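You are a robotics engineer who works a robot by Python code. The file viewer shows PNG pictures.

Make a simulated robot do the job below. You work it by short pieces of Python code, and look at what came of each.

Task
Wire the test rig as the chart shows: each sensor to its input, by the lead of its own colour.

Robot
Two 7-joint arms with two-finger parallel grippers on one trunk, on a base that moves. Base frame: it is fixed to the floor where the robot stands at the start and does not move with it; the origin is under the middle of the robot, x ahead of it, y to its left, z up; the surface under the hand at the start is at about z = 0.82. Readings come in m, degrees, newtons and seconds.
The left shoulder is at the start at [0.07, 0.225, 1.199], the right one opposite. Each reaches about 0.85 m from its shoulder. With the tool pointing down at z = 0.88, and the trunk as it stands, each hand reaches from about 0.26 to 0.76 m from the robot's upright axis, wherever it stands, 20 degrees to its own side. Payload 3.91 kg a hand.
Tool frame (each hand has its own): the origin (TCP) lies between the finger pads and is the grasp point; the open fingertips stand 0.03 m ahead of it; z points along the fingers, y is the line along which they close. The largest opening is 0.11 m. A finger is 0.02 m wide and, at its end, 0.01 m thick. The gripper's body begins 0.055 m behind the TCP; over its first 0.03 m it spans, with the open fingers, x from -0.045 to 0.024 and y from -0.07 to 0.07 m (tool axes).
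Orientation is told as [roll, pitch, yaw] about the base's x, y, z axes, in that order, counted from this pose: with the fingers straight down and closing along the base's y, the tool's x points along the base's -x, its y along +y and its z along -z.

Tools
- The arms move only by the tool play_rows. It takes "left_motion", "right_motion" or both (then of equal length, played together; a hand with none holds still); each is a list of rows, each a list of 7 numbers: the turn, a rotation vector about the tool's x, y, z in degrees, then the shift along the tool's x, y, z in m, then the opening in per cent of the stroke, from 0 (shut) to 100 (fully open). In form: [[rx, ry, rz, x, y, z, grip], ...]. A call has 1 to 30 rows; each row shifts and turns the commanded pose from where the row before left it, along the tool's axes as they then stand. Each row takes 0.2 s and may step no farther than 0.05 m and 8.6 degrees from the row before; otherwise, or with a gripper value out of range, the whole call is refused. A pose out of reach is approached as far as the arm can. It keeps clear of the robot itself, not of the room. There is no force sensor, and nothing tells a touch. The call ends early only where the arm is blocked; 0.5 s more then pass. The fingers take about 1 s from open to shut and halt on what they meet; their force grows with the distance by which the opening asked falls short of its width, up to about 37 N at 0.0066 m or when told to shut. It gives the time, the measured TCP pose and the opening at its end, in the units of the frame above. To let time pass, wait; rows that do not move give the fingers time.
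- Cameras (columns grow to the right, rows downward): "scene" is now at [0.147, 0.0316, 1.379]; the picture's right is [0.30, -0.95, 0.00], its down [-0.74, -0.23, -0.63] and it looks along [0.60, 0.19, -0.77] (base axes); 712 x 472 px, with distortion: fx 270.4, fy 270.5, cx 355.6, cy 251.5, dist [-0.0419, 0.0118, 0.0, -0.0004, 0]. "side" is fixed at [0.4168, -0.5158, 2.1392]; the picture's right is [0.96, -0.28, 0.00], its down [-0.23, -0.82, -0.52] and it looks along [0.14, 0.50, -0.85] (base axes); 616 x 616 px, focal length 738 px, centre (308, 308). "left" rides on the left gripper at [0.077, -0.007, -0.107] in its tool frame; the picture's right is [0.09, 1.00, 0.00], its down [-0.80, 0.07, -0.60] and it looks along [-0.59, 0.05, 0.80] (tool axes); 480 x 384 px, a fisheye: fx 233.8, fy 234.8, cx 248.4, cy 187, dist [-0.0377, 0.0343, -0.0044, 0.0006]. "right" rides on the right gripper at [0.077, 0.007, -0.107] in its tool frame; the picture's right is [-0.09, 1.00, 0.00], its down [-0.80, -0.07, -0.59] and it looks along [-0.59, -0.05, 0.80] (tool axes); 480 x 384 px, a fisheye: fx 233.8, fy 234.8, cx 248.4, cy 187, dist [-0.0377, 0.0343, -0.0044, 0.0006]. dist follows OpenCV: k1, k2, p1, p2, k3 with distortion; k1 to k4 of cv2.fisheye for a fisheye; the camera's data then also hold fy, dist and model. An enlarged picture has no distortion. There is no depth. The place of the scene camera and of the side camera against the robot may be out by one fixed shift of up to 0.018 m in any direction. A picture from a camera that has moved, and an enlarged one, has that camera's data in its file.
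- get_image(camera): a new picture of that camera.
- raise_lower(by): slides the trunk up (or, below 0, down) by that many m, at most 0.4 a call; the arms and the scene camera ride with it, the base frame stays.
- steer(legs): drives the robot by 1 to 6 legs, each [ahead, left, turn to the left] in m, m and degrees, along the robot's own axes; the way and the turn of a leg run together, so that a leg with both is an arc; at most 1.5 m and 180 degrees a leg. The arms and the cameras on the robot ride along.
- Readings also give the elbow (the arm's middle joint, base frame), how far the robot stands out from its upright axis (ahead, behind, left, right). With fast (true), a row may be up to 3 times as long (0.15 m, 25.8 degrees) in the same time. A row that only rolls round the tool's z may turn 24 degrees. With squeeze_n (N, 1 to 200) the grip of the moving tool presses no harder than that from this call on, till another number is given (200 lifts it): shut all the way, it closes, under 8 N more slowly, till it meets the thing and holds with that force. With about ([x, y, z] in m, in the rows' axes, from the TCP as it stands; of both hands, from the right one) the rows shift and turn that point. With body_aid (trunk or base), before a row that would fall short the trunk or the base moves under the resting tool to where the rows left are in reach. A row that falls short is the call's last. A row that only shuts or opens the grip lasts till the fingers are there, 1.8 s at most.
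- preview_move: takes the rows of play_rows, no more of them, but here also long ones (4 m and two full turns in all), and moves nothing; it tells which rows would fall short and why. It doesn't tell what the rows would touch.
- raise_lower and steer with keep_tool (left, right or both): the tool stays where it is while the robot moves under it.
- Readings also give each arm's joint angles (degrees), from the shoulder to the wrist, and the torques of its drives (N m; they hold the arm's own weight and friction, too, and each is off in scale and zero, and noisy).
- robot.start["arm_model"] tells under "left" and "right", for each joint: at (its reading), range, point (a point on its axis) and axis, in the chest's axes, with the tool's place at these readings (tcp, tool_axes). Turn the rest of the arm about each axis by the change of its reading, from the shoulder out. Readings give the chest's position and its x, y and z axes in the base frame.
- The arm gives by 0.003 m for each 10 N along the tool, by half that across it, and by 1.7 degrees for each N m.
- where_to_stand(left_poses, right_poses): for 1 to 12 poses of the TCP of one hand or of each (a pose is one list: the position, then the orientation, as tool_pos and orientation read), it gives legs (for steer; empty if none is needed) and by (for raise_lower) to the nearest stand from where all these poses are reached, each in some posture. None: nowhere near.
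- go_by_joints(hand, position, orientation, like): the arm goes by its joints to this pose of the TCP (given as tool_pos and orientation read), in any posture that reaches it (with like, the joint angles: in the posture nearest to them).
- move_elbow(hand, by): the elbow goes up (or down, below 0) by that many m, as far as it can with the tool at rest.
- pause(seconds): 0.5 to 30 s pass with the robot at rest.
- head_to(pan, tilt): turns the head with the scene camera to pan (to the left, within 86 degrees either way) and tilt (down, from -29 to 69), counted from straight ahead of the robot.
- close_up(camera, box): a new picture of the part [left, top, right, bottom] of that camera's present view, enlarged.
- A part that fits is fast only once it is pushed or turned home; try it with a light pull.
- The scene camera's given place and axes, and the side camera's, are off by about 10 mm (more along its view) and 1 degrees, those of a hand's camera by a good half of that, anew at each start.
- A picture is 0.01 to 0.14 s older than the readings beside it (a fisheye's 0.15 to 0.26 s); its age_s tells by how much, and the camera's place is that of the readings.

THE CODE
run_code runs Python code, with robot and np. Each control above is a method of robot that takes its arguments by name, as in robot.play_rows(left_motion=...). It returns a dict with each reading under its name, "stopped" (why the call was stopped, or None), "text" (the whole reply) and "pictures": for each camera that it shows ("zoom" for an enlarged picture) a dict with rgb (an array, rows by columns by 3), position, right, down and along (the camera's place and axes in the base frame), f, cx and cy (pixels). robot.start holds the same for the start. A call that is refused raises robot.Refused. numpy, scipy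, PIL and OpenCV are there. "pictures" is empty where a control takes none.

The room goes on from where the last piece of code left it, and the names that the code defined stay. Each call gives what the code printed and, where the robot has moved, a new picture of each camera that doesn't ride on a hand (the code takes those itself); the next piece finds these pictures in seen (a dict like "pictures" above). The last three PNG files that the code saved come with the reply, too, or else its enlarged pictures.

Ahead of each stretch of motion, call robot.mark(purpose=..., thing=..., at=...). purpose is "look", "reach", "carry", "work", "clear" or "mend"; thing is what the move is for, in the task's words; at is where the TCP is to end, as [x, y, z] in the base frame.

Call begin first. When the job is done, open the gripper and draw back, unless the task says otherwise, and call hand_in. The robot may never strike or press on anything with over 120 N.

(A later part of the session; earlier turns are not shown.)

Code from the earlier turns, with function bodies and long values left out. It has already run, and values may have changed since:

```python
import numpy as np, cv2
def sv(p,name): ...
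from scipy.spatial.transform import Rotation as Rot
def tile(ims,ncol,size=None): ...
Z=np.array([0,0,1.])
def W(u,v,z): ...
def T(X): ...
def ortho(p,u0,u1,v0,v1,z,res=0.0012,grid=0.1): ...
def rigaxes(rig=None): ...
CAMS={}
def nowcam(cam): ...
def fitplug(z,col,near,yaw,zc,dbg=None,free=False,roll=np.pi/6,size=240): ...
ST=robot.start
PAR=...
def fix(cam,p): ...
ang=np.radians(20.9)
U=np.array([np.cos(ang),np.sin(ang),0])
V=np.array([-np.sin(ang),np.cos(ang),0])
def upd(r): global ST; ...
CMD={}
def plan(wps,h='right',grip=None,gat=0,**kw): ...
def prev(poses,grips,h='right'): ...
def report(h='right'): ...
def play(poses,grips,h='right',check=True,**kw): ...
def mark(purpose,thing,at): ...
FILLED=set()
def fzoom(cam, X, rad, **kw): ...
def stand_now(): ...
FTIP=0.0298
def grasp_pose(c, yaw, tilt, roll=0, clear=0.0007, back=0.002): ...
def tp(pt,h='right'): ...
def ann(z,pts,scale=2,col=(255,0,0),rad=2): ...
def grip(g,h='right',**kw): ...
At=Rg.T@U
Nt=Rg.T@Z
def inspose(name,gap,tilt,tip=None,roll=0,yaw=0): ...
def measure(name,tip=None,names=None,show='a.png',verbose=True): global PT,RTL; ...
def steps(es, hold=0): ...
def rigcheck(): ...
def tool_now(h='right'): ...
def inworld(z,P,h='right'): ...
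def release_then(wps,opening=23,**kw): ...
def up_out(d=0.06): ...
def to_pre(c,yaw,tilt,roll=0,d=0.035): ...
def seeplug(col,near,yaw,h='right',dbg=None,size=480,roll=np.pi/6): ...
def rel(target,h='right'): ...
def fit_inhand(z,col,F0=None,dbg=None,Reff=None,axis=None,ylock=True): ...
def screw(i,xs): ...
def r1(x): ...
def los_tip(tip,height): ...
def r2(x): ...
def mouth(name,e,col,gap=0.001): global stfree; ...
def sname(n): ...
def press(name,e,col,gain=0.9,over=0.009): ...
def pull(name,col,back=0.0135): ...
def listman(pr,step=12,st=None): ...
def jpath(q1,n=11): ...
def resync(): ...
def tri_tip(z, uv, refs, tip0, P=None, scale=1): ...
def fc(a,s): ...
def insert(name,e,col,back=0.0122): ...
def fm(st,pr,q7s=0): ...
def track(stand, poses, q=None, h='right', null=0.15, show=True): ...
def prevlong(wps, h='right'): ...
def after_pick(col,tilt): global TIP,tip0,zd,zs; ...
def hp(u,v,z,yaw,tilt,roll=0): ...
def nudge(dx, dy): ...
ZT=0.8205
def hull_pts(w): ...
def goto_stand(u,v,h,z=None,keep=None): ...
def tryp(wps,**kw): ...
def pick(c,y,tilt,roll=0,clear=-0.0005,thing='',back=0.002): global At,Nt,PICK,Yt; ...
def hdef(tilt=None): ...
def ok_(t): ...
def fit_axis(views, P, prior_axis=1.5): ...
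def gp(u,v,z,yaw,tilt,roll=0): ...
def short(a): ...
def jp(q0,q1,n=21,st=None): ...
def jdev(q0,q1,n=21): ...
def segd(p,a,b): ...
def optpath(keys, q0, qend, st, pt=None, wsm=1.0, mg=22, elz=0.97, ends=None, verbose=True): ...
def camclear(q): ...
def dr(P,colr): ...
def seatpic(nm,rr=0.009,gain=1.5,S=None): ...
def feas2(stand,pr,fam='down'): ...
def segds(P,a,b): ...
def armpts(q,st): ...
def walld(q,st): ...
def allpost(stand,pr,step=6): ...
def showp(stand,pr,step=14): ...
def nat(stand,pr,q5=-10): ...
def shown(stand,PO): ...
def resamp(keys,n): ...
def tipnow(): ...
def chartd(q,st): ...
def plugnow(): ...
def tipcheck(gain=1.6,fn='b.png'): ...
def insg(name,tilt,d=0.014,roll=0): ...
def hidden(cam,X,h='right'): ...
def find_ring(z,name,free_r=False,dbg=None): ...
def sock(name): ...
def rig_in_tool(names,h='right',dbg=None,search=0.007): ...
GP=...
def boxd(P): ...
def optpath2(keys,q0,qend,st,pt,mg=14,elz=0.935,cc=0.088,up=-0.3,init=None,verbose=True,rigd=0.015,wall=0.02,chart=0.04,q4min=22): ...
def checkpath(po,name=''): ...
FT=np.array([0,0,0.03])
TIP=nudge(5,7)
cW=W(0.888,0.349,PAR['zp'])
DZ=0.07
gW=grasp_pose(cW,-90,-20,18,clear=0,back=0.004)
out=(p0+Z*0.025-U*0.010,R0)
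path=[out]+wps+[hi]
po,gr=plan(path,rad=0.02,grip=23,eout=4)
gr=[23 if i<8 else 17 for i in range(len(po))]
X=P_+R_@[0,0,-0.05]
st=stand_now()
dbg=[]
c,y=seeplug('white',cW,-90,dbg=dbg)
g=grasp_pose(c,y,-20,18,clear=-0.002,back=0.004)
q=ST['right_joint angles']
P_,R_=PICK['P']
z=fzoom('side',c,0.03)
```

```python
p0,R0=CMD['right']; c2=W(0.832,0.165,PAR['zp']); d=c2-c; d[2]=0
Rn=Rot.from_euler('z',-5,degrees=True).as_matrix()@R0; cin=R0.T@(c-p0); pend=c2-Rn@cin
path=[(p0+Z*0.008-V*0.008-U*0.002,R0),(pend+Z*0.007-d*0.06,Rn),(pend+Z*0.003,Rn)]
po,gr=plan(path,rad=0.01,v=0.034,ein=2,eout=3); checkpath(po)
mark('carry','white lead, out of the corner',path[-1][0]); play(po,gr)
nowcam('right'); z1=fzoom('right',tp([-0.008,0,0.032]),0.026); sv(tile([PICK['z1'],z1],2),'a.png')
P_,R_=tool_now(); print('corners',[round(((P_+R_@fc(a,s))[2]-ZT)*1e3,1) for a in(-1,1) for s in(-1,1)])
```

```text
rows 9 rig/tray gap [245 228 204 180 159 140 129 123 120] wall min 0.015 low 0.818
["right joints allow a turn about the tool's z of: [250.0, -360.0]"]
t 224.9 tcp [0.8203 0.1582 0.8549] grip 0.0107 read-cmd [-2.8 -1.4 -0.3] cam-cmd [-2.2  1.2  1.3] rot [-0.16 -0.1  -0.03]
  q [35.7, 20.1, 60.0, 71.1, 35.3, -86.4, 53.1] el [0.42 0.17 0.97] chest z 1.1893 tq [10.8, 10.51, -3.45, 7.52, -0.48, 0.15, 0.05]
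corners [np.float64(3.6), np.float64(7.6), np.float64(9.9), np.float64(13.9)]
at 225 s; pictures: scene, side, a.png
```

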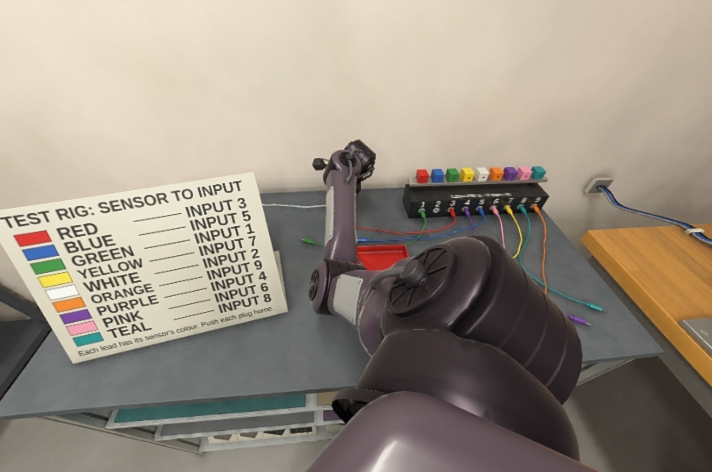

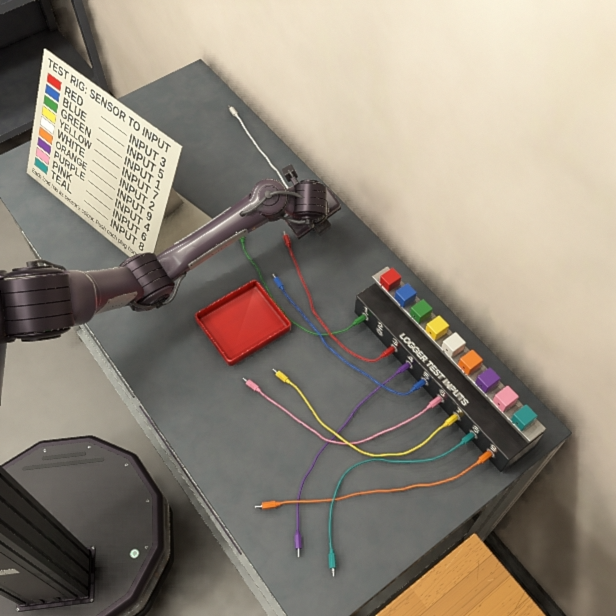

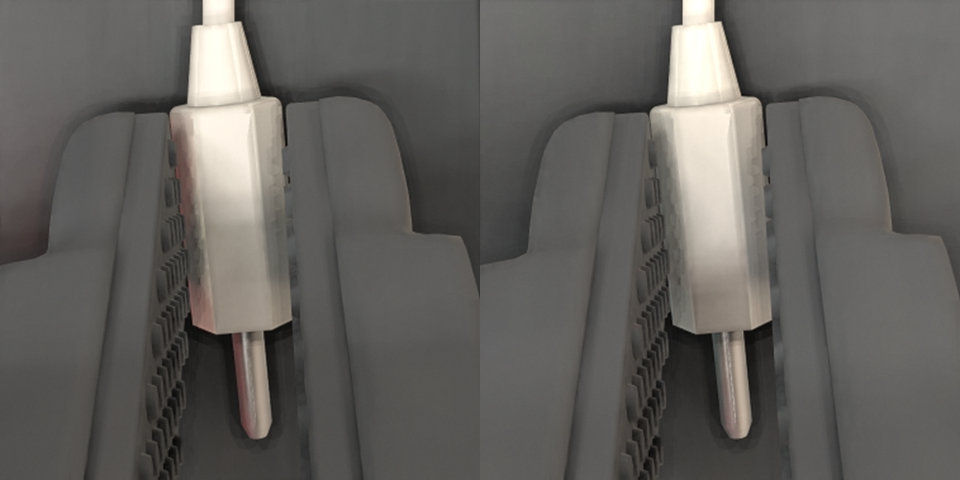

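```python
c2=P_+R_@(PICK['P'][1].T@(c-PICK['P'][0])); c2[2]=PAR['zp']; print(T(c2))
g=grasp_pose(c2,-95,18,1,clear=0); pre=(g[0]+Z*0.018,g[1]); st=stand_now(); print(nat(st,g,25))
p0,R0=CMD['right']
def about_tip(a,b,n):
    from scipy.spatial.transform import Slerp
    sl=Slerp([0,1],Rot.from_matrix([a[1],b[1]])); ta,tb=a[0]+a[1]@FT,b[0]+b[1]@FT
    return [((ta+(tb-ta)*t)-sl(t).as_matrix()@FT,sl(t).as_matrix()) for t in np.linspace(0,1,n+1)[1:]]
up=(p0+Z*0.012,R0); path=[up]+about_tip(up,pre,4)
po,gr=plan(path,rad=0.01,grip=23,ein=1,eout=1); checkpath(po); print(prev(po,gr)[:100])
mark('reach','white lead',g[0]); grip(17); play(po,gr)
print('chart',chartd(ST['right_joint angles'],stand_now()))
dbg=[]; c,y=seeplug('white',c2,-95,dbg=dbg); sv(tile(dbg,1),'a.png')
```

```text
[0.8297 0.1658 0.8263]
(np.float64(17.811597810035373), np.float64(0.08871164571508597), array([ 46,  40,   9,  33,  24, -97,  93]), array([0.49, 0.13, 1.05]), np.float64(0.0373343917184882), np.float64(0.11334054886468034))
 rows 7 rig/tray gap [125 131 138 145 153 162 166] wall min 0.043 low 0.830
every row is in reach
t 225.6 tcp [0.8219 0.1584 0.8563] grip 0.0182 read-cmd [-1.2 -1.2  1.1] cam-cmd [-2.1  0.5 -0.7] rot [ 0.18  0.03 -0.14]
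  q [35.8, 20.1, 60.2, 71.0, 35.2, -86.5, 53.0] el [0.42 0.16 0.97] chest z 1.1893 tq [10.29, 9.32, -3.29, 6.77, -0.35, -0.13, 0.01]
["right joints allow a turn about the tool's z of: [100.0, -90.0]"]
t 228.1 tcp [0.8303 0.1773 0.869 ] grip 0.0252 read-cmd [ 0.1  0.3 -1.2] cam-cmd [-1.2  1.  -0.7] rot [ 0.24  0.14 -0.19]
  q [48.3, 41.1, 5.3, 32.9, 34.5, -99.7, 83.0] el [0.49 0.14 1.05] chest z 1.1893 tq [13.33, 9.15, 1.36, 7.77, 0.34, 0.01, -0.04]
chart 0.08411220727173954
plug [0.831  0.1669 0.8263] yaw -93.2 fit 0.15 off [1.3 1.1 0. ]
at 228 s; pictures: scene, side, a.png
```

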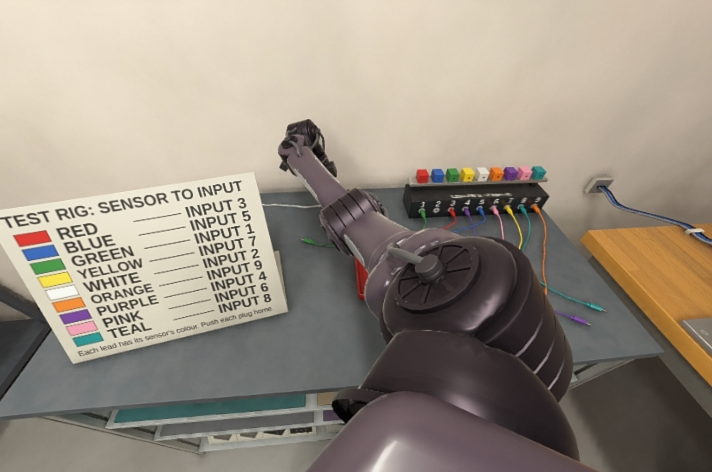

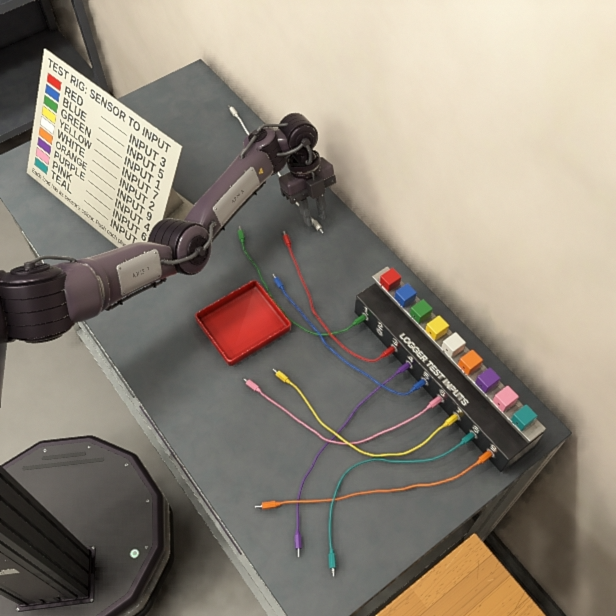

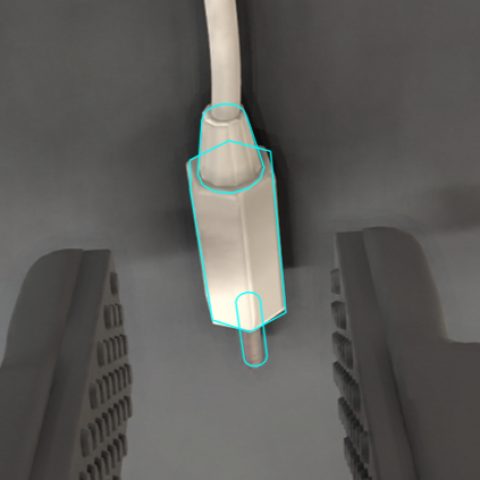

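```python
pick(c,y,18,2,clear=-0.0012,thing='white lead'); after_pick('white',18); print(PICK['w'],TIP,(TIP-[0,0,FTIP])@Nt)
```

```text
["right joints allow a turn about the tool's z of: [100.0, -100.0]"]
t 229.3 tcp [0.8319 0.1768 0.8514] grip 0.0252 read-cmd [ 0.6 -0.7 -0.8] cam-cmd [-0.3  1.3 -1.3] rot [ 0.33  0.25 -0.21]
  q [47.0, 39.8, 7.1, 32.3, 34.1, -95.8, 82.4] el [0.49 0.14 1.05] chest z 1.1893 tq [14.05, 8.85, 1.12, 7.82, 0.19, 0.18, -0.02]
t 230.4 tcp [0.8322 0.1763 0.8517] grip 0.0108 read-cmd [ 0.8 -1.2 -0.5] cam-cmd [-0.2  0.4  0.2] rot [ 0.4   0.44 -0.17]
  q [47.3, 39.9, 7.0, 31.9, 33.9, -95.7, 82.5] el [0.49 0.14 1.05] chest z 1.1893 tq [13.61, 9.39, 1.0, 7.85, 0.32, 0.1, -0.01]
in hand: ahead 32.18 side -0.43 height -0.79 roll -12 rms 0.018
ahead 0.027641055365070732
0.0108 [-0.0271 -0.0002  0.0359] 0.0026056405300839258
at 230 s; pictures: scene, side, a.png, b.png
```

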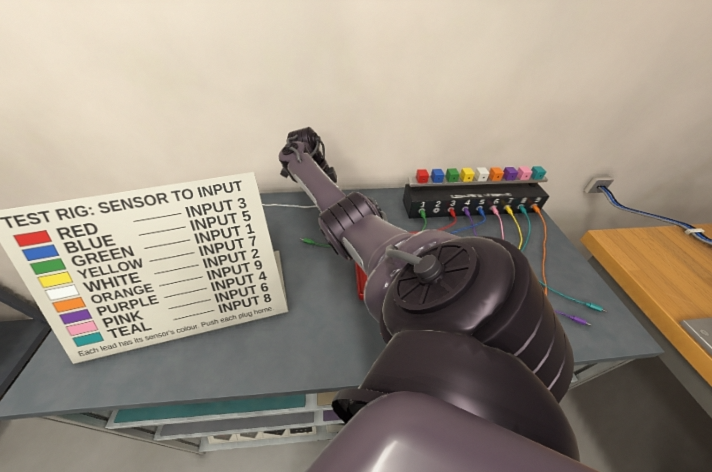

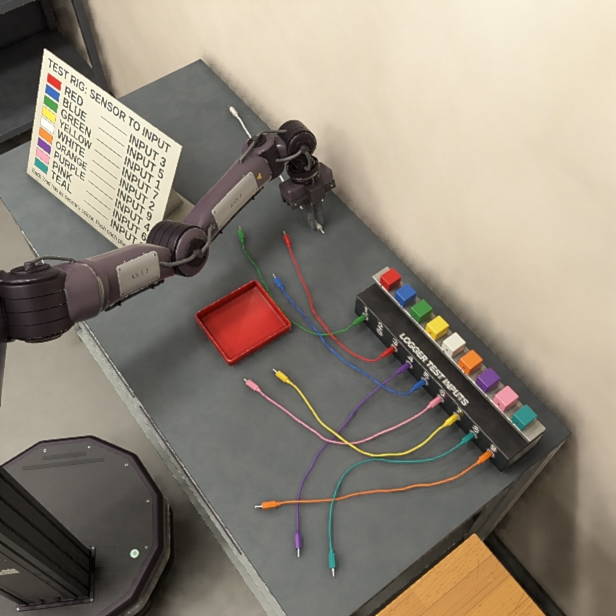

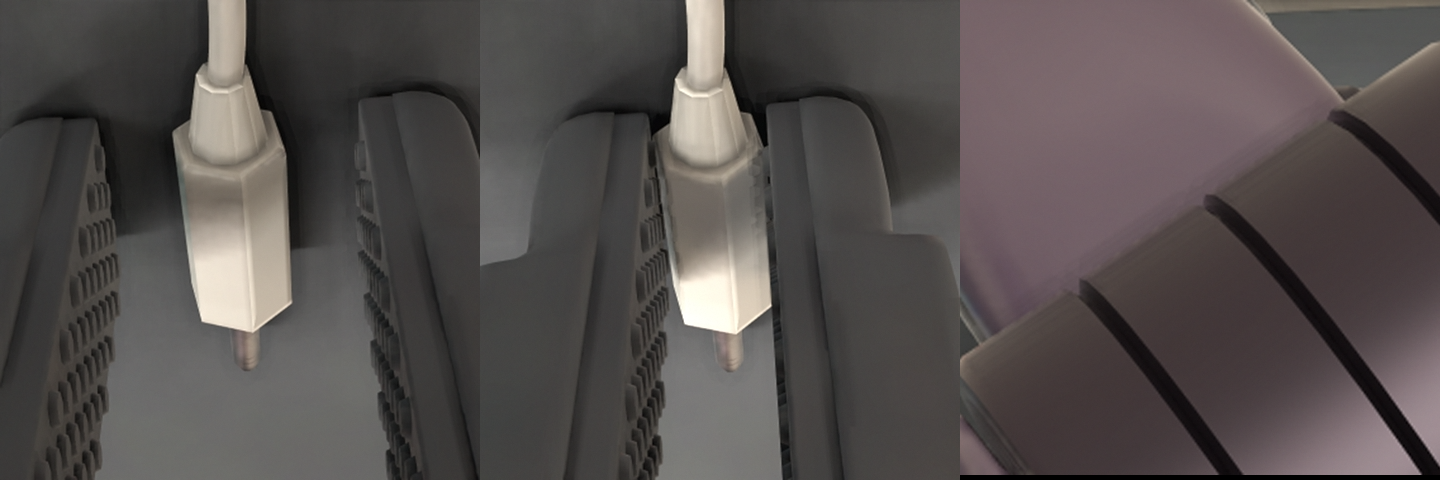

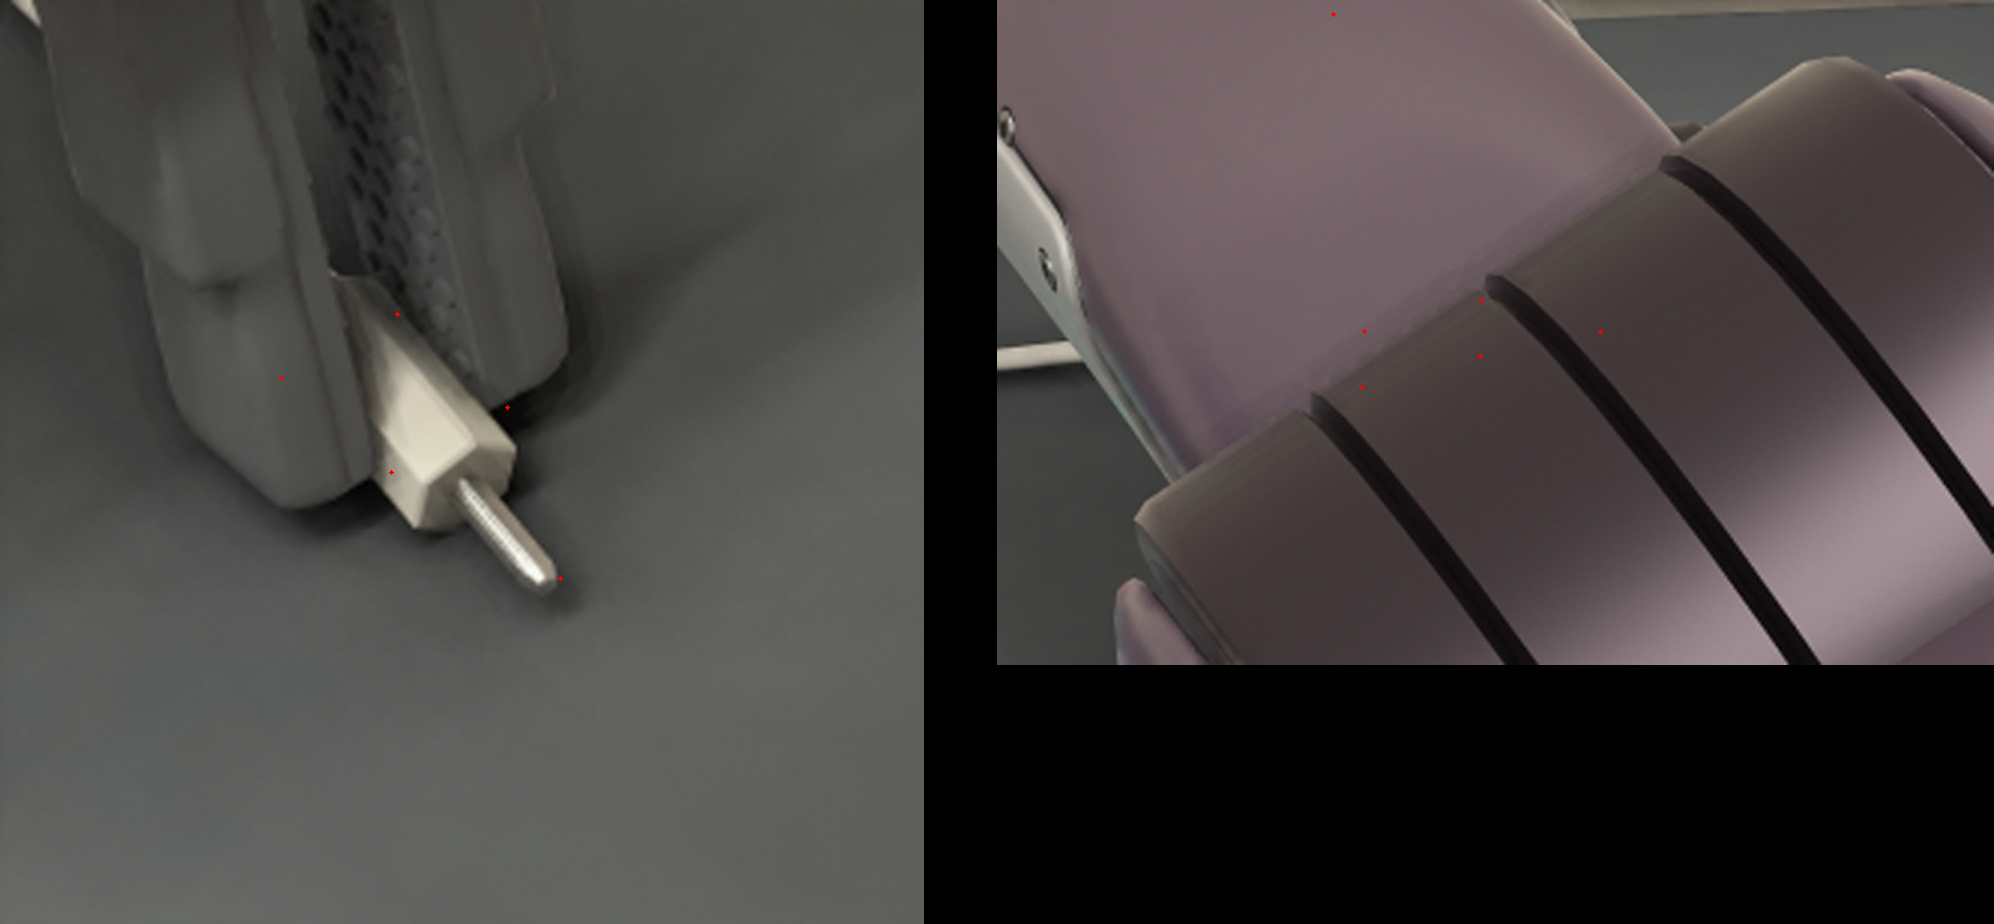

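```python
st=stand_now(); zp=PAR['zp']
PO={'I2_18':insg('I2',18,-0.015),'whiteT':grasp_pose(W(0.81,0.24,zp),72,20,0),'redT':grasp_pose(W(0.745,0.19,zp),75,20,0),'blueT':grasp_pose(W(0.675,0.10,zp),82,20,0),'greenT':grasp_pose(W(0.68,0.245,zp),60,20,0),
    'S5pre':insg('S5',20,-0.015),'S5in':insg('S5',20,0.023),'S1pre':insg('S1',20,-0.015),'S2pre':insg('S2',20,-0.015),'S3pre':insg('S3',20,-0.015)}
for z_ in (1.28,1.32,1.36): shown((st[0],st[1],st[2],z_),PO)
```

```text
[ 0.004  0.132 60.     1.28 ]
   I2_18        m 28 chart 0.244 wall 0.225 cam 0.087 [  8  17  94  86 -12 -87 -23] [0.35 0.06 1.  ]
   whiteT       m 34 chart 0.117 wall 0.071 cam 0.110 [ 33  23  59  51 -10 -81 -63] [0.43 0.14 1.06]
   redT         m 23 chart 0.134 wall 0.134 cam 0.109 [ 26  11  68  74  -8 -92 -75] [0.37 0.15 1.02]
   blueT        m 13 chart 0.182 wall 0.198 cam 0.112 [  22    5   82   89   -7 -102  -95] [0.33 0.15 1.01]
   greenT       m 20 chart 0.086 wall 0.212 cam 0.100 [ 17  -3  59  92  -8 -88 -51] [0.28 0.16 1.  ]
   S5pre        m 25 chart 0.305 wall 0.190 cam 0.090 [  3  42 107  64 -10 -90 -35] [ 0.42 -0.03  1.07]
   S5in         m 31 chart 0.322 wall 0.152 cam 0.094 [  1  49 105  52 -10 -84 -31] [ 0.44 -0.04  1.1 ]
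   S1pre        m 20 chart 0.231 wall 0.191 cam 0.075 [ 12  22  85  90 -12 -95 -15] [0.38 0.06 1.02]
   S2pre        m 20 chart 0.241 wall 0.191 cam 0.078 [ 11  26  90  86  -9 -95 -23] [0.39 0.04 1.02]
   S3pre        m 21 chart 0.256 wall 0.191 cam 0.081 [  9  31  96  80 -10 -94 -27] [0.4  0.02 1.04]
[ 0.004  0.132 60.     1.32 ]
   I2_18        m 34 chart 0.261 wall 0.225 cam 0.096 [  8  16  94  80  -8 -81 -27] [0.34 0.06 1.04]
   whiteT       m 30 chart 0.124 wall 0.071 cam 0.112 [ 33  26  59  42 -11 -74 -63] [0.44 0.14 1.11]
   redT         m 30 chart 0.142 wall 0.134 cam 0.112 [ 25  12  69  68  -9 -85 -75] [0.37 0.15 1.06]
   blueT        m 19 chart 0.192 wall 0.198 cam 0.113 [ 21   5  83  83  -9 -96 -95] [0.33 0.15 1.04]
   greenT       m 20 chart 0.087 wall 0.212 cam 0.104 [ 16  -3  60  86  -9 -82 -51] [0.28 0.16 1.03]
   S5pre        m 31 chart 0.317 wall 0.190 cam 0.096 [  2  40 107  60 -10 -84 -35] [ 0.42 -0.03  1.1 ]
   S5in         m 35 chart 0.336 wall 0.152 cam 0.100 [  0  48 105  47 -11 -78 -31] [ 0.43 -0.05  1.13]
   S1pre        m 25 chart 0.250 wall 0.191 cam 0.081 [ 10  20  86  87 -12 -90 -15] [0.36 0.06 1.05]
   S2pre        m 26 chart 0.257 wall 0.191 cam 0.085 [ 10  24  91  82  -9 -89 -23] [0.38 0.05 1.06]
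   S3pre        m 27 chart 0.270 wall 0.191 cam 0.088 [  8  29  96  76 -10 -88 -27] [0.39 0.03 1.07]
[ 0.004  0.132 60.     1.36 ]
   I2_18        m 39 chart 0.280 wall 0.225 cam 0.101 [  7  16  94  74  -8 -75 -27] [0.34 0.05 1.08]
   whiteT       m 16 chart 0.133 wall 0.071 cam 0.113 [ 34  31  57  28 -11 -65 -63] [0.45 0.12 1.16]
   redT         m 36 chart 0.149 wall 0.134 cam 0.113 [ 24  14  70  60 -10 -79 -75] [0.37 0.14 1.1 ]
   blueT        m 26 chart 0.202 wall 0.198 cam 0.113 [ 20   6  84  76 -10 -89 -95] [0.33 0.14 1.08]
   greenT       m 21 chart 0.087 wall 0.212 cam 0.108 [ 16  -2  61  80 -10 -75 -51] [0.29 0.15 1.07]
   S5pre        m 37 chart 0.333 wall 0.190 cam 0.101 [  0  40 108  54 -11 -78 -35] [ 0.41 -0.03  1.14]
   S5in         m 28 chart 0.354 wall 0.152 cam 0.105 [ -2  48 106  40 -11 -72 -31] [ 0.43 -0.05  1.17]
   S1pre        m 31 chart 0.268 wall 0.191 cam 0.090 [  9  18  85  83  -8 -84 -19] [0.36 0.06 1.09]
   S2pre        m 32 chart 0.275 wall 0.191 cam 0.092 [  9  23  91  78 -10 -83 -23] [0.37 0.05 1.09]
   S3pre        m 33 chart 0.287 wall 0.191 cam 0.095 [  7  28  97  72 -11 -82 -27] [0.38 0.02 1.1 ]
at 230 s; pictures: none, as the robot has not moved
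```

```python
t1=inspose('I2',0.009,18); mark('carry','white lead to input 2',t1[0])
r=upd(robot.raise_lower(by=0.15)); resync(); report(); st=stand_now(); PC=TIP-At*0.026
keys=resamp([plugnow(),(0.805,0.06,0.955),(0.745,-0.045,0.92),(0.708,-0.115,0.885),(0.705,-0.133,0.864),T(t1[0]+t1[1]@PC)],8)
wps,Q=optpath2(keys,ST['right_joint angles'],nat(st,t1,-10)[2],st,PC,up=-0.05,cc=0.087)
path=wps+[(t1[0]-U*0.010+Z*0.004,t1[1]),t1]
a=prevlong(path+[(t1[0]+U*0.032,t1[1])]); print(short(a)); po,gr=plan(path,v=0.034,rad=0.03); checkpath(po); assert ok_(a)
po+=[po[-1]]*2; gr+=[gr[-1]]*2; r=play(po,gr); print(camclear(np.radians(ST['right_joint angles'])))
if not r['stopped']: stfree=ST; e=measure('I2'); tipcheck(1.3)
```

```text
t 232.8 tcp [0.8326 0.1773 1.002 ] grip 0.0108 read-cmd [ 0.8 -0.8  0.2] cam-cmd [-0.8  0.8 -0.2] rot [-0.03  0.02 -0.01]
  q [45.8, 39.8, 7.6, 33.7, 32.6, -96.0, 84.1] el [0.49 0.14 1.2 ] chest z 1.3401 tq [13.73, 10.05, 0.99, 8.38, 0.37, 0.04, -0.07]
[0.822 0.128 0.968] [ 34.  40.  18.  45.  29. -99.  74.] plug [ 0.12 -0.99 -0.04] fing [ 0.01 -0.27 -0.96] elz 1.16 cam 0.110
[0.812 0.088 0.96 ] [  23.   39.   28.   56.   25. -100.   63.] plug [ 0.31 -0.95 -0.05] fing [ 0.05 -0.26 -0.96] elz 1.14 cam 0.105
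[0.799 0.05  0.952] [ 13.  36.  38.  66.  20. -98.  53.] plug [ 0.49 -0.87 -0.05] fing [ 0.09 -0.25 -0.96] elz 1.11 cam 0.100
[0.78  0.015 0.94 ] [  6.  31.  48.  75.  15. -96.  42.] plug [ 0.65 -0.76 -0.05] fing [ 0.14 -0.22 -0.97] elz 1.09 cam 0.094
[ 0.76  -0.019  0.929] [  2.  25.  57.  81.  10. -93.  31.] plug [ 0.76 -0.64 -0.05] fing [ 0.18 -0.19 -0.97] elz 1.07 cam 0.090
[ 0.74  -0.054  0.916] [  0.  19.  67.  85.   5. -89.  19.] plug [ 0.86 -0.52 -0.05] fing [ 0.22 -0.15 -0.96] elz 1.06 cam 0.087
[ 0.723 -0.087  0.899] [  1.  15.  76.  87.  -0. -86.   6.] plug [ 0.93 -0.37 -0.04] fing [ 0.25 -0.12 -0.96] elz 1.06 cam 0.087
[ 0.708 -0.12   0.879] [  3.  14.  85.  84.  -6. -84.  -8.] plug [ 0.98 -0.2  -0.05] fing [ 0.25 -0.08 -0.97] elz 1.05 cam 0.089
OK
 rows 16 rig/tray gap [212 193 164 136 109  83  61  44  37  26  20  30  36  36  34  27] wall min 0.047 low 0.845
["right joints allow a turn about the tool's z of: [360.0, -260.0]"]
t 236.8 tcp [ 0.708  -0.1382  0.8774] grip 0.0108 read-cmd [-2.4 -2.9  1.2] cam-cmd [-3.3 -1.5  0.9] rot [ 0.03  0.38 -0.41]
  q [5.9, 17.8, 94.0, 74.9, -13.3, -77.2, -21.2] el [0.34 0.04 1.06] chest z 1.3405 tq [1.82, 13.52, -0.68, 9.08, -0.2, 0.23, -0.11]
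0.09771885978062074
seen ['R1', 'R2', 'R4', 'R5', 'R6', 'R7', 'R8', 'R9', 'S8', 'S9'] res mrad [0.15 0.43 0.36 0.14 0.11 0.25 0.16 0.32 0.36 0.42] dp [-0.5  0.4  0. ] dr [ 0.12  0.05 -0.  ]
I2 tip-socket (in,left,up) mm [-12.58  -2.02   0.83] axis yaw -0.36 pitch -0.39 seen-cmd [-3.4  -1.83  1.08]
at 237 s; pictures: scene, side, a.png, b.png
```

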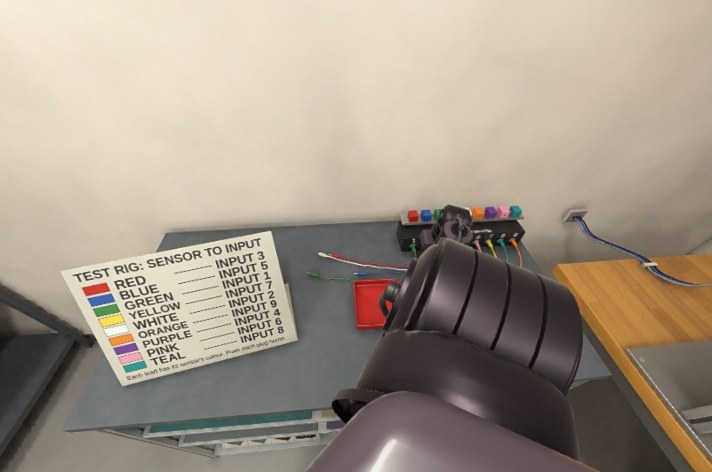

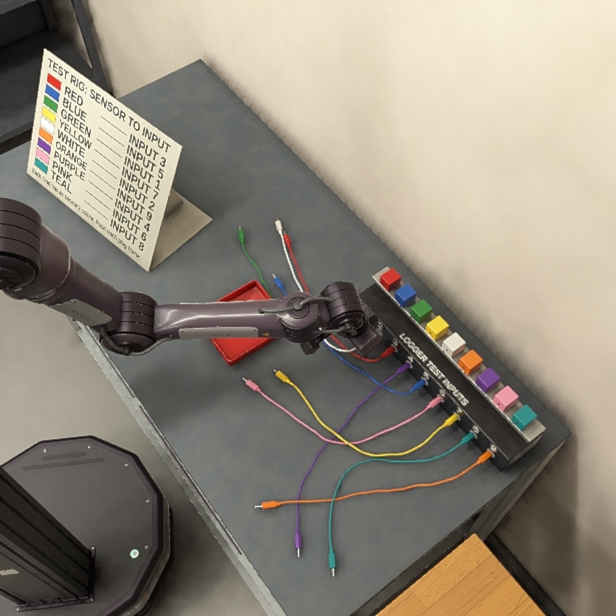

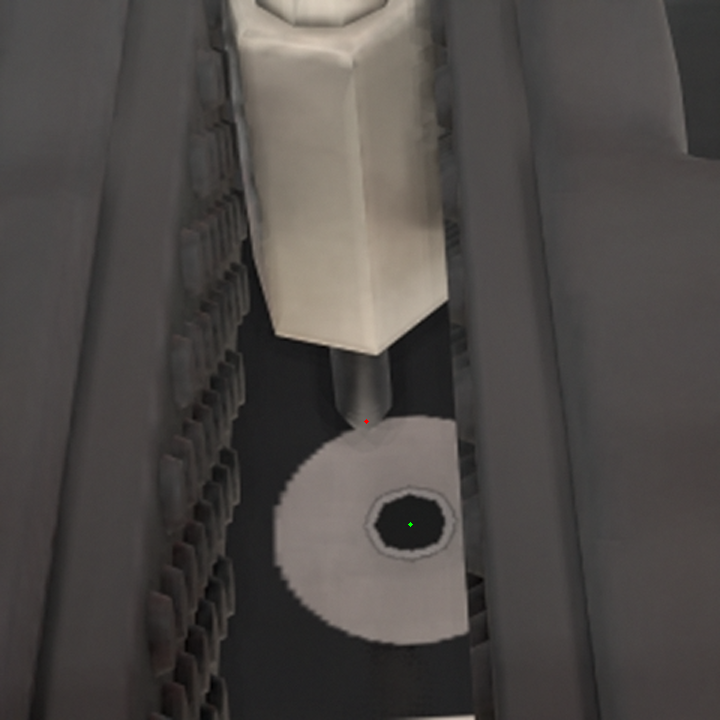

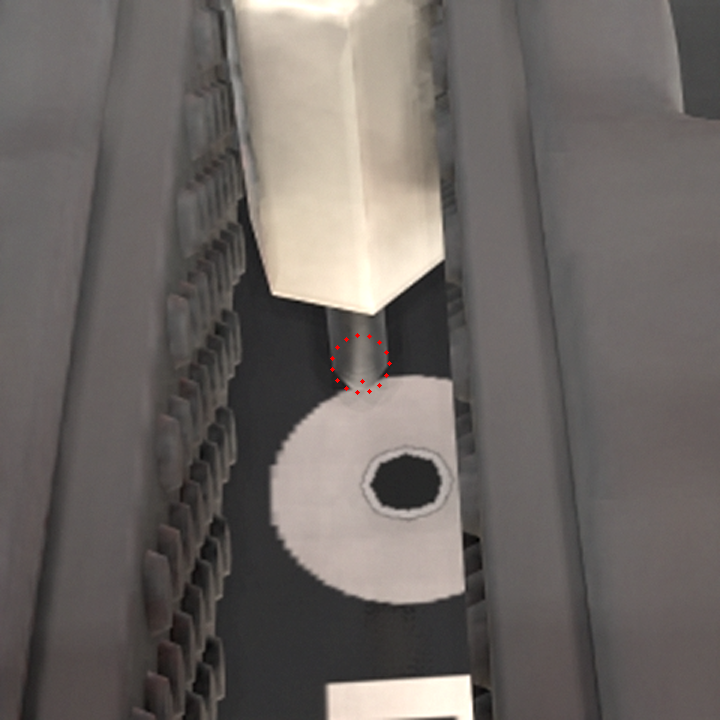

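```python
TIP=nudge(-3,0); e=measure('I2',show=None,verbose=False)
e,ok=insert('I2',e,'white',back=0.0128)
if ok: FILLED.add('I2')
n,l=rigaxes(); sv(tile([seatpic(nm,gain=1.1) for nm in ['I4','I2']],2),'b.png')
```

```text
I2 tip-socket (in,left,up) mm [-12.59  -2.21   0.82] axis yaw -0.36 pitch -0.39 seen-cmd [-3.4  -1.83  1.08]
["right joints allow a turn about the tool's z of: [360.0, -270.0]"]
t 237.8 tcp [ 0.7215 -0.1354  0.8768] grip 0.0108 read-cmd [-0.5 -2.4  1.5] cam-cmd [-0.7 -2.2  1.2] rot [0.01 0.51 0.04]
  q [5.9, 20.0, 92.4, 71.8, -12.6, -76.4, -20.8] el [0.35 0.04 1.07] chest z 1.3405 tq [1.32, 14.05, -1.04, 8.49, -0.13, 0.36, 0.09]
seen ['R1', 'R3', 'R4', 'R5', 'R6', 'R7', 'R8', 'S7', 'S8'] res mrad [0.1  0.26 0.11 0.26 0.23 0.13 0.16 0.12 0.42] dp [-1.4  0.3  0.1] dr [ 0.07 -0.    0.08]
I2 tip-socket (in,left,up) mm [0.39 0.19 0.29] axis yaw 0.16 pitch -0.50 seen-cmd [-1.96 -1.96  1.44]
["right joints allow a turn about the tool's z of: [360.0, -270.0]"]
t 238.9 tcp [ 0.7232 -0.1362  0.8771] grip 0.0108 read-cmd [-4.4 -3.1  2. ] cam-cmd [-4.2 -1.8  0.8] rot [-0.02  0.42 -0.1 ]
  q [5.8, 20.6, 92.0, 70.9, -12.1, -76.0, -20.6] el [0.35 0.04 1.07] chest z 1.34 tq [2.99, 14.35, -1.96, 8.54, -0.43, 0.88, 0.04]
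I2 tip-socket (in,left,up) mm [ 2.33 -0.12  0.39] axis yaw -0.07 pitch -0.53 seen-cmd [-5.61 -1.94  1.82]
force [ 3.5  1.6 -0.8]
["right joints allow a turn about the tool's z of: [360.0, -270.0]"]
t 240.2 tcp [ 0.7356 -0.1366  0.8777] grip 0.0108 read-cmd [-9.  -3.4  2.6] cam-cmd [-10.1  -2.    1.8] rot [-0.11  1.21 -0.34]
  q [5.7, 23.5, 90.3, 66.6, -10.9, -75.4, -20.0] el [0.36 0.03 1.07] chest z 1.3403 tq [6.03, 19.99, -3.79, 10.8, -1.16, 3.28, 0.02]
I2 tip-socket (in,left,up) mm [13.83 -0.21  0.2 ] axis yaw -0.24 pitch -1.14 seen-cmd [-10.83  -1.92   2.02]
force [15.8  2.3 -0.1]
["right joints allow a turn about the tool's z of: [360.0, -270.0]"]
t 241.2 tcp [ 0.734  -0.1372  0.8767] grip 0.0108 read-cmd [ 2.2 -4.   1.6] cam-cmd [ 1.  -2.6  0.1] rot [-0.33 -0.17 -0.24]
  q [5.9, 21.3, 91.5, 69.9, -11.8, -74.9, -20.4] el [0.36 0.03 1.07] chest z 1.3416 tq [1.98, 10.62, -0.72, 8.01, -0.4, -1.16, -0.14]
I2 tip-socket (in,left,up) mm [13.79 -0.23  0.25] axis yaw -0.20 pitch 0.21 seen-cmd [ 1.31 -1.83  1.2 ]
force [-7.4  4.2  2.9]
HOLDS
at 241 s; pictures: scene, side, a.png, b.png
```

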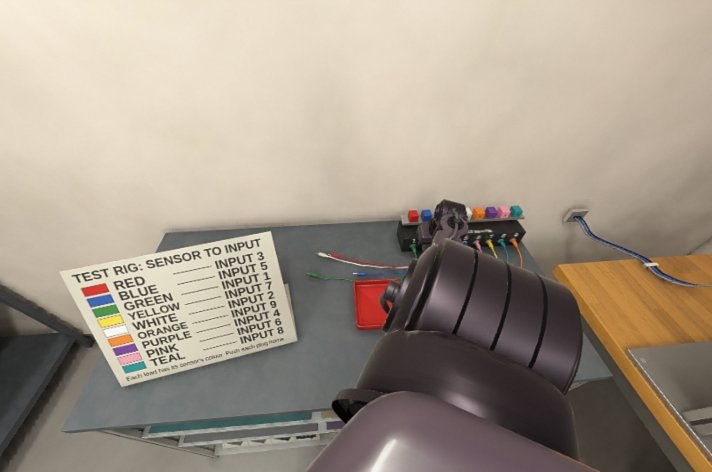

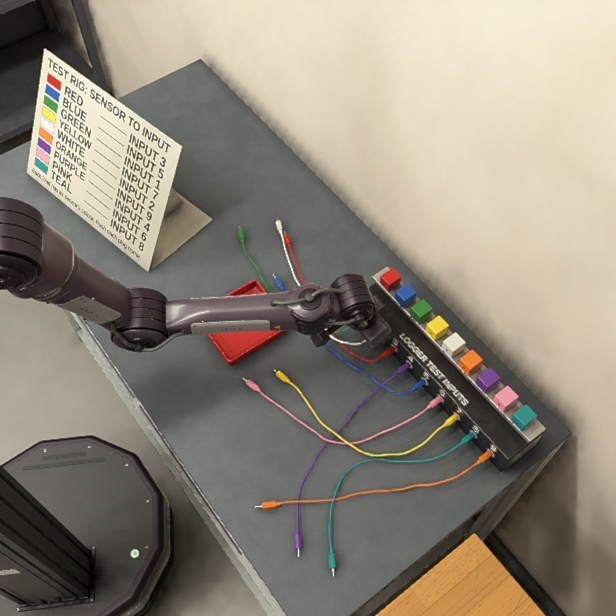

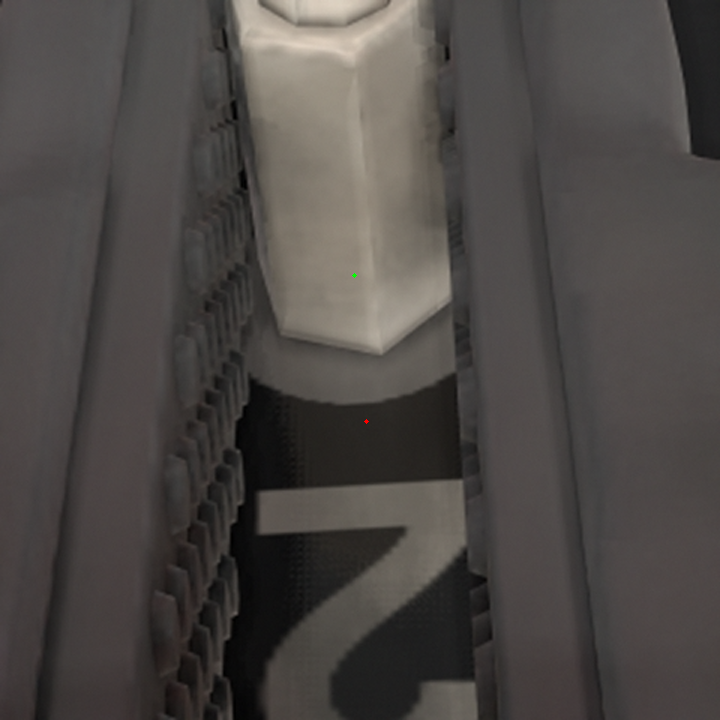

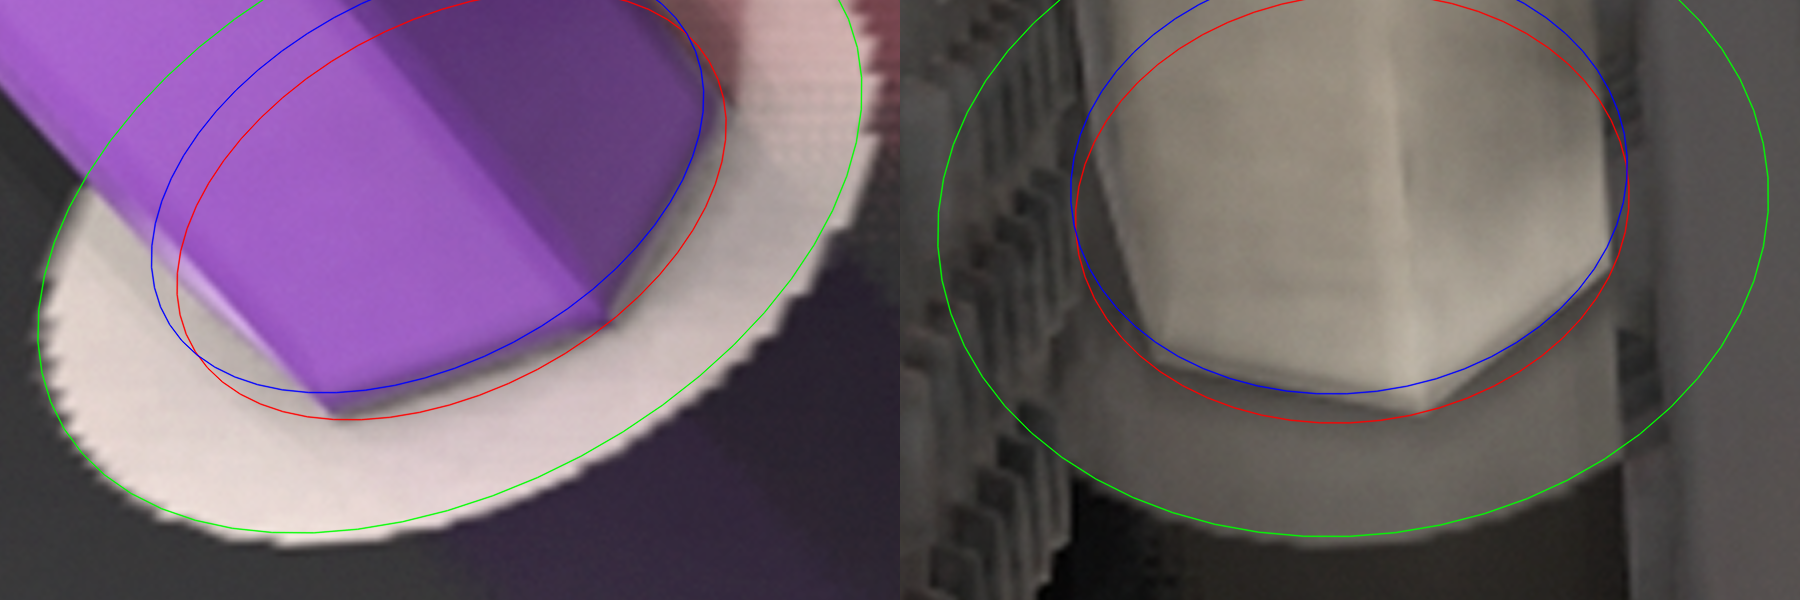

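```python
nowcam('side'); nowcam('scene'); X=W(0.745,0.205,zp)
za=fzoom('side',X,0.055); zb=fzoom('scene',X,0.055)
sv(tile([ortho(za,0.70,0.80,0.15,0.27,zp,res=0.00015,grid=0.02),ortho(zb,0.70,0.80,0.15,0.27,zp,res=0.00015,grid=0.02)],2),'a.png')
z=fzoom('side',W(0.70,0.1,zp),0.2); sv(ortho(z,0.58,0.85,-0.08,0.31,zp,res=0.0003,grid=0.05),'b.png')
```

```text
at 241 s; pictures: a.png, b.png
```

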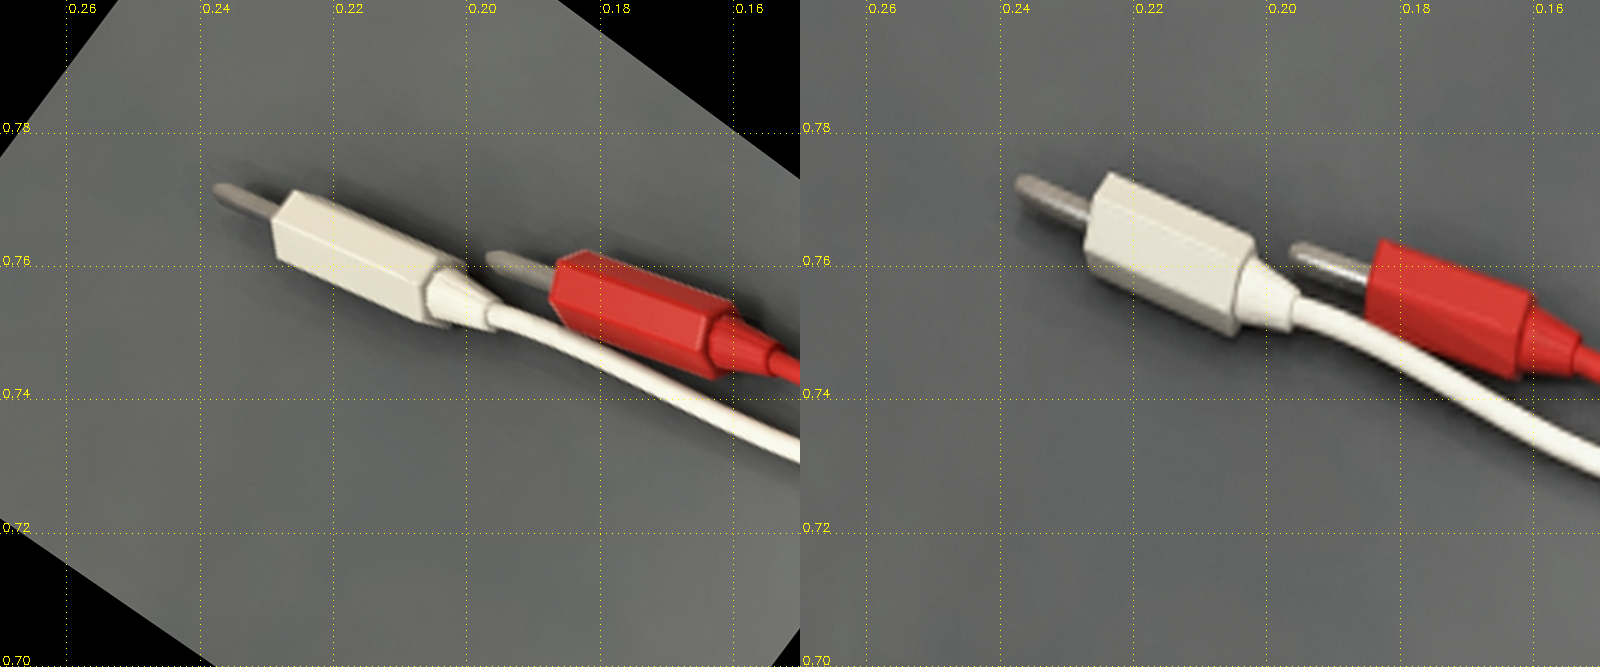

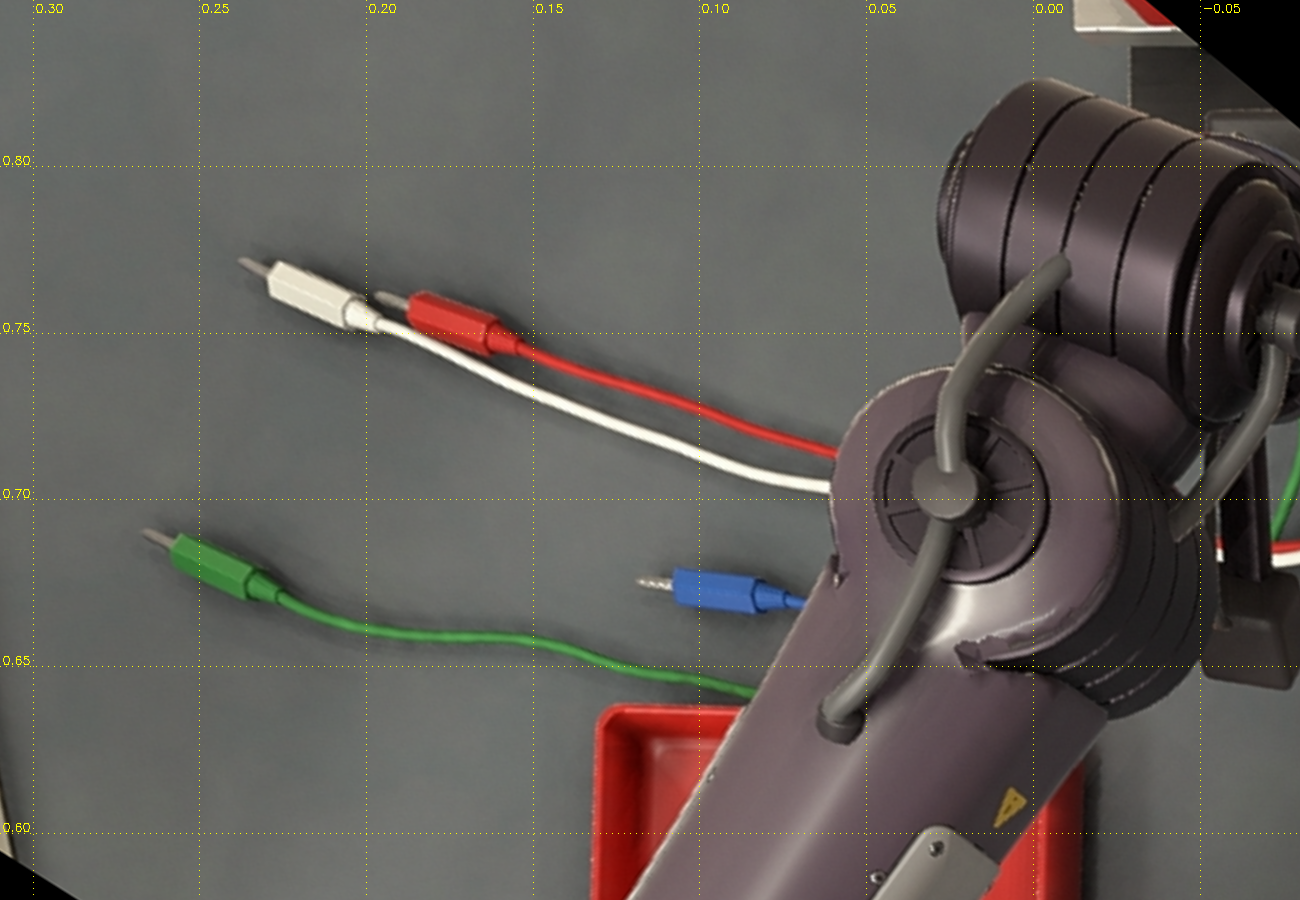

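```python
def tailfit(col,u,v,yaw,cam='side'):
    nowcam(cam); near=W(u,v,zp); z=fzoom(cam,near,0.035); r=fitplug(z,col,near,np.radians(yaw)+ang,zp,None)
    print(col,cam,T(r[0]).round(4),'yaw %.1f'%np.degrees(r[1]-ang),'fit %.2f'%r[3]); return r[0],np.degrees(r[1]-ang)
def goto_tail(c,y,tilt,via,roll=0,n=8,q5=-5,outv=(0.012,0.028),**kw):
    # plan from the seated plug to 3 cm above the next loose plug
    st=stand_now(); g=grasp_pose(c,y,tilt,roll,clear=0); pre=(g[0]+Z*0.03,g[1])
    p0,R0=CMD['right']; p0=p0+U*0.003; out=(p0+Z*outv[1]-U*outv[0],R0)
    keys=resamp([T(out[0]+R0@FT)]+via+[T(pre[0]+pre[1]@FT)+[0,0,0.012],T(pre[0]+pre[1]@FT)],n)
    qe=kw.pop('qe',None); qe=nat(st,pre,q5)[2] if qe is None else qe
    wps,Q=optpath2(keys,ST['right_joint angles'],qe,st,FT,**kw)
    path=[out]+wps+[pre]; a=prevlong(path+[g]); print(short(a)); po,gr=plan(path,rad=0.02,grip=23); checkpath(po); return g,out,po,gr,ok_(a)
cT_,yT=tailfit('white',0.761,0.216,66)
g,out,po,gr,ok=goto_tail(cT_,yT,18,[(0.72,-0.06,0.90),(0.73,0.1,0.90)],n=7)
assert ok
mark('clear','white plug in input 2',out[0]); grip(23)
mark('reach','white lead, loose end',g[0]); play(po,gr)
dbg=[]; c,y=seeplug('white',cT_,yT,dbg=dbg); sv(tile(dbg,1),'a.png')
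```

```text
white side [0.7612 0.2146 0.8263] yaw 65.9 fit 0.06
[ 0.725 -0.09   0.889] [  8.  16.  87.  83. -12. -86. -26.] plug [ 0.98  0.17 -0.05] fing [ 0.26  0.03 -0.96] elz 1.06 cam 0.090
[ 0.721 -0.045  0.9  ] [ 10.  13.  84.  88. -11. -90. -32.] plug [ 0.95  0.32 -0.06] fing [ 0.24  0.06 -0.97] elz 1.06 cam 0.088
[0.724 0.001 0.9  ] [ 13.  11.  80.  88. -10. -92. -38.] plug [ 0.89  0.46 -0.06] fing [ 0.22  0.11 -0.97] elz 1.06 cam 0.089
[0.727 0.048 0.9  ] [ 15.  10.  76.  88.  -9. -93. -43.] plug [ 0.81  0.58 -0.06] fing [ 0.2   0.16 -0.97] elz 1.06 cam 0.091
[0.73  0.094 0.9  ] [ 18.  10.  72.  86.  -9. -94. -48.] plug [ 0.72  0.69 -0.05] fing [ 0.17  0.2  -0.96] elz 1.06 cam 0.094
[0.74  0.138 0.888] [ 20.  10.  69.  81.  -7. -91. -53.] plug [ 0.62  0.79 -0.03] fing [ 0.15  0.24 -0.96] elz 1.07 cam 0.099
[0.752 0.181 0.875] [ 23.  11.  65.  74.  -6. -88. -58.] plug [ 0.51  0.86 -0.  ] fing [ 0.14  0.27 -0.95] elz 1.08 cam 0.104
OK
 rows 13 rig/tray gap [  9  15  17  21  25  53  77  88  90 103 117 116 116] wall min 0.122 low 0.850
t 242.8 tcp [ 0.7312 -0.1365  0.8764] grip 0.0255 read-cmd [-0.5 -3.4  1.3] cam-cmd [-0.7 -1.3 -0.3] rot [ 0.03  0.2  -0.01]
  q [5.9, 21.8, 91.7, 69.1, -12.0, -75.3, -20.6] el [0.36 0.04 1.07] chest z 1.3414 tq [1.44, 13.13, -1.05, 8.34, -0.07, 0.42, 0.01]
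["right joints allow a turn about the tool's z of: [360.0, -230.0]"]
t 246.3 tcp [0.756  0.2033 0.8809] grip 0.0255 read-cmd [-0.6 -1.  -1. ] cam-cmd [-2.5 -0.4 -1.7] rot [-0.29  0.6  -0.25]
  q [22.4, 16.9, 62.7, 63.6, -29.9, -81.5, -39.8] el [0.38 0.13 1.09] chest z 1.3408 tq [9.43, 9.78, -1.26, 8.42, -0.18, 0.29, -0.01]
plug [0.7618 0.214  0.8263] yaw 66.5 fit 0.21 off [ 0.6 -0.5  0. ]
at 246 s; pictures: scene, side, a.png
```

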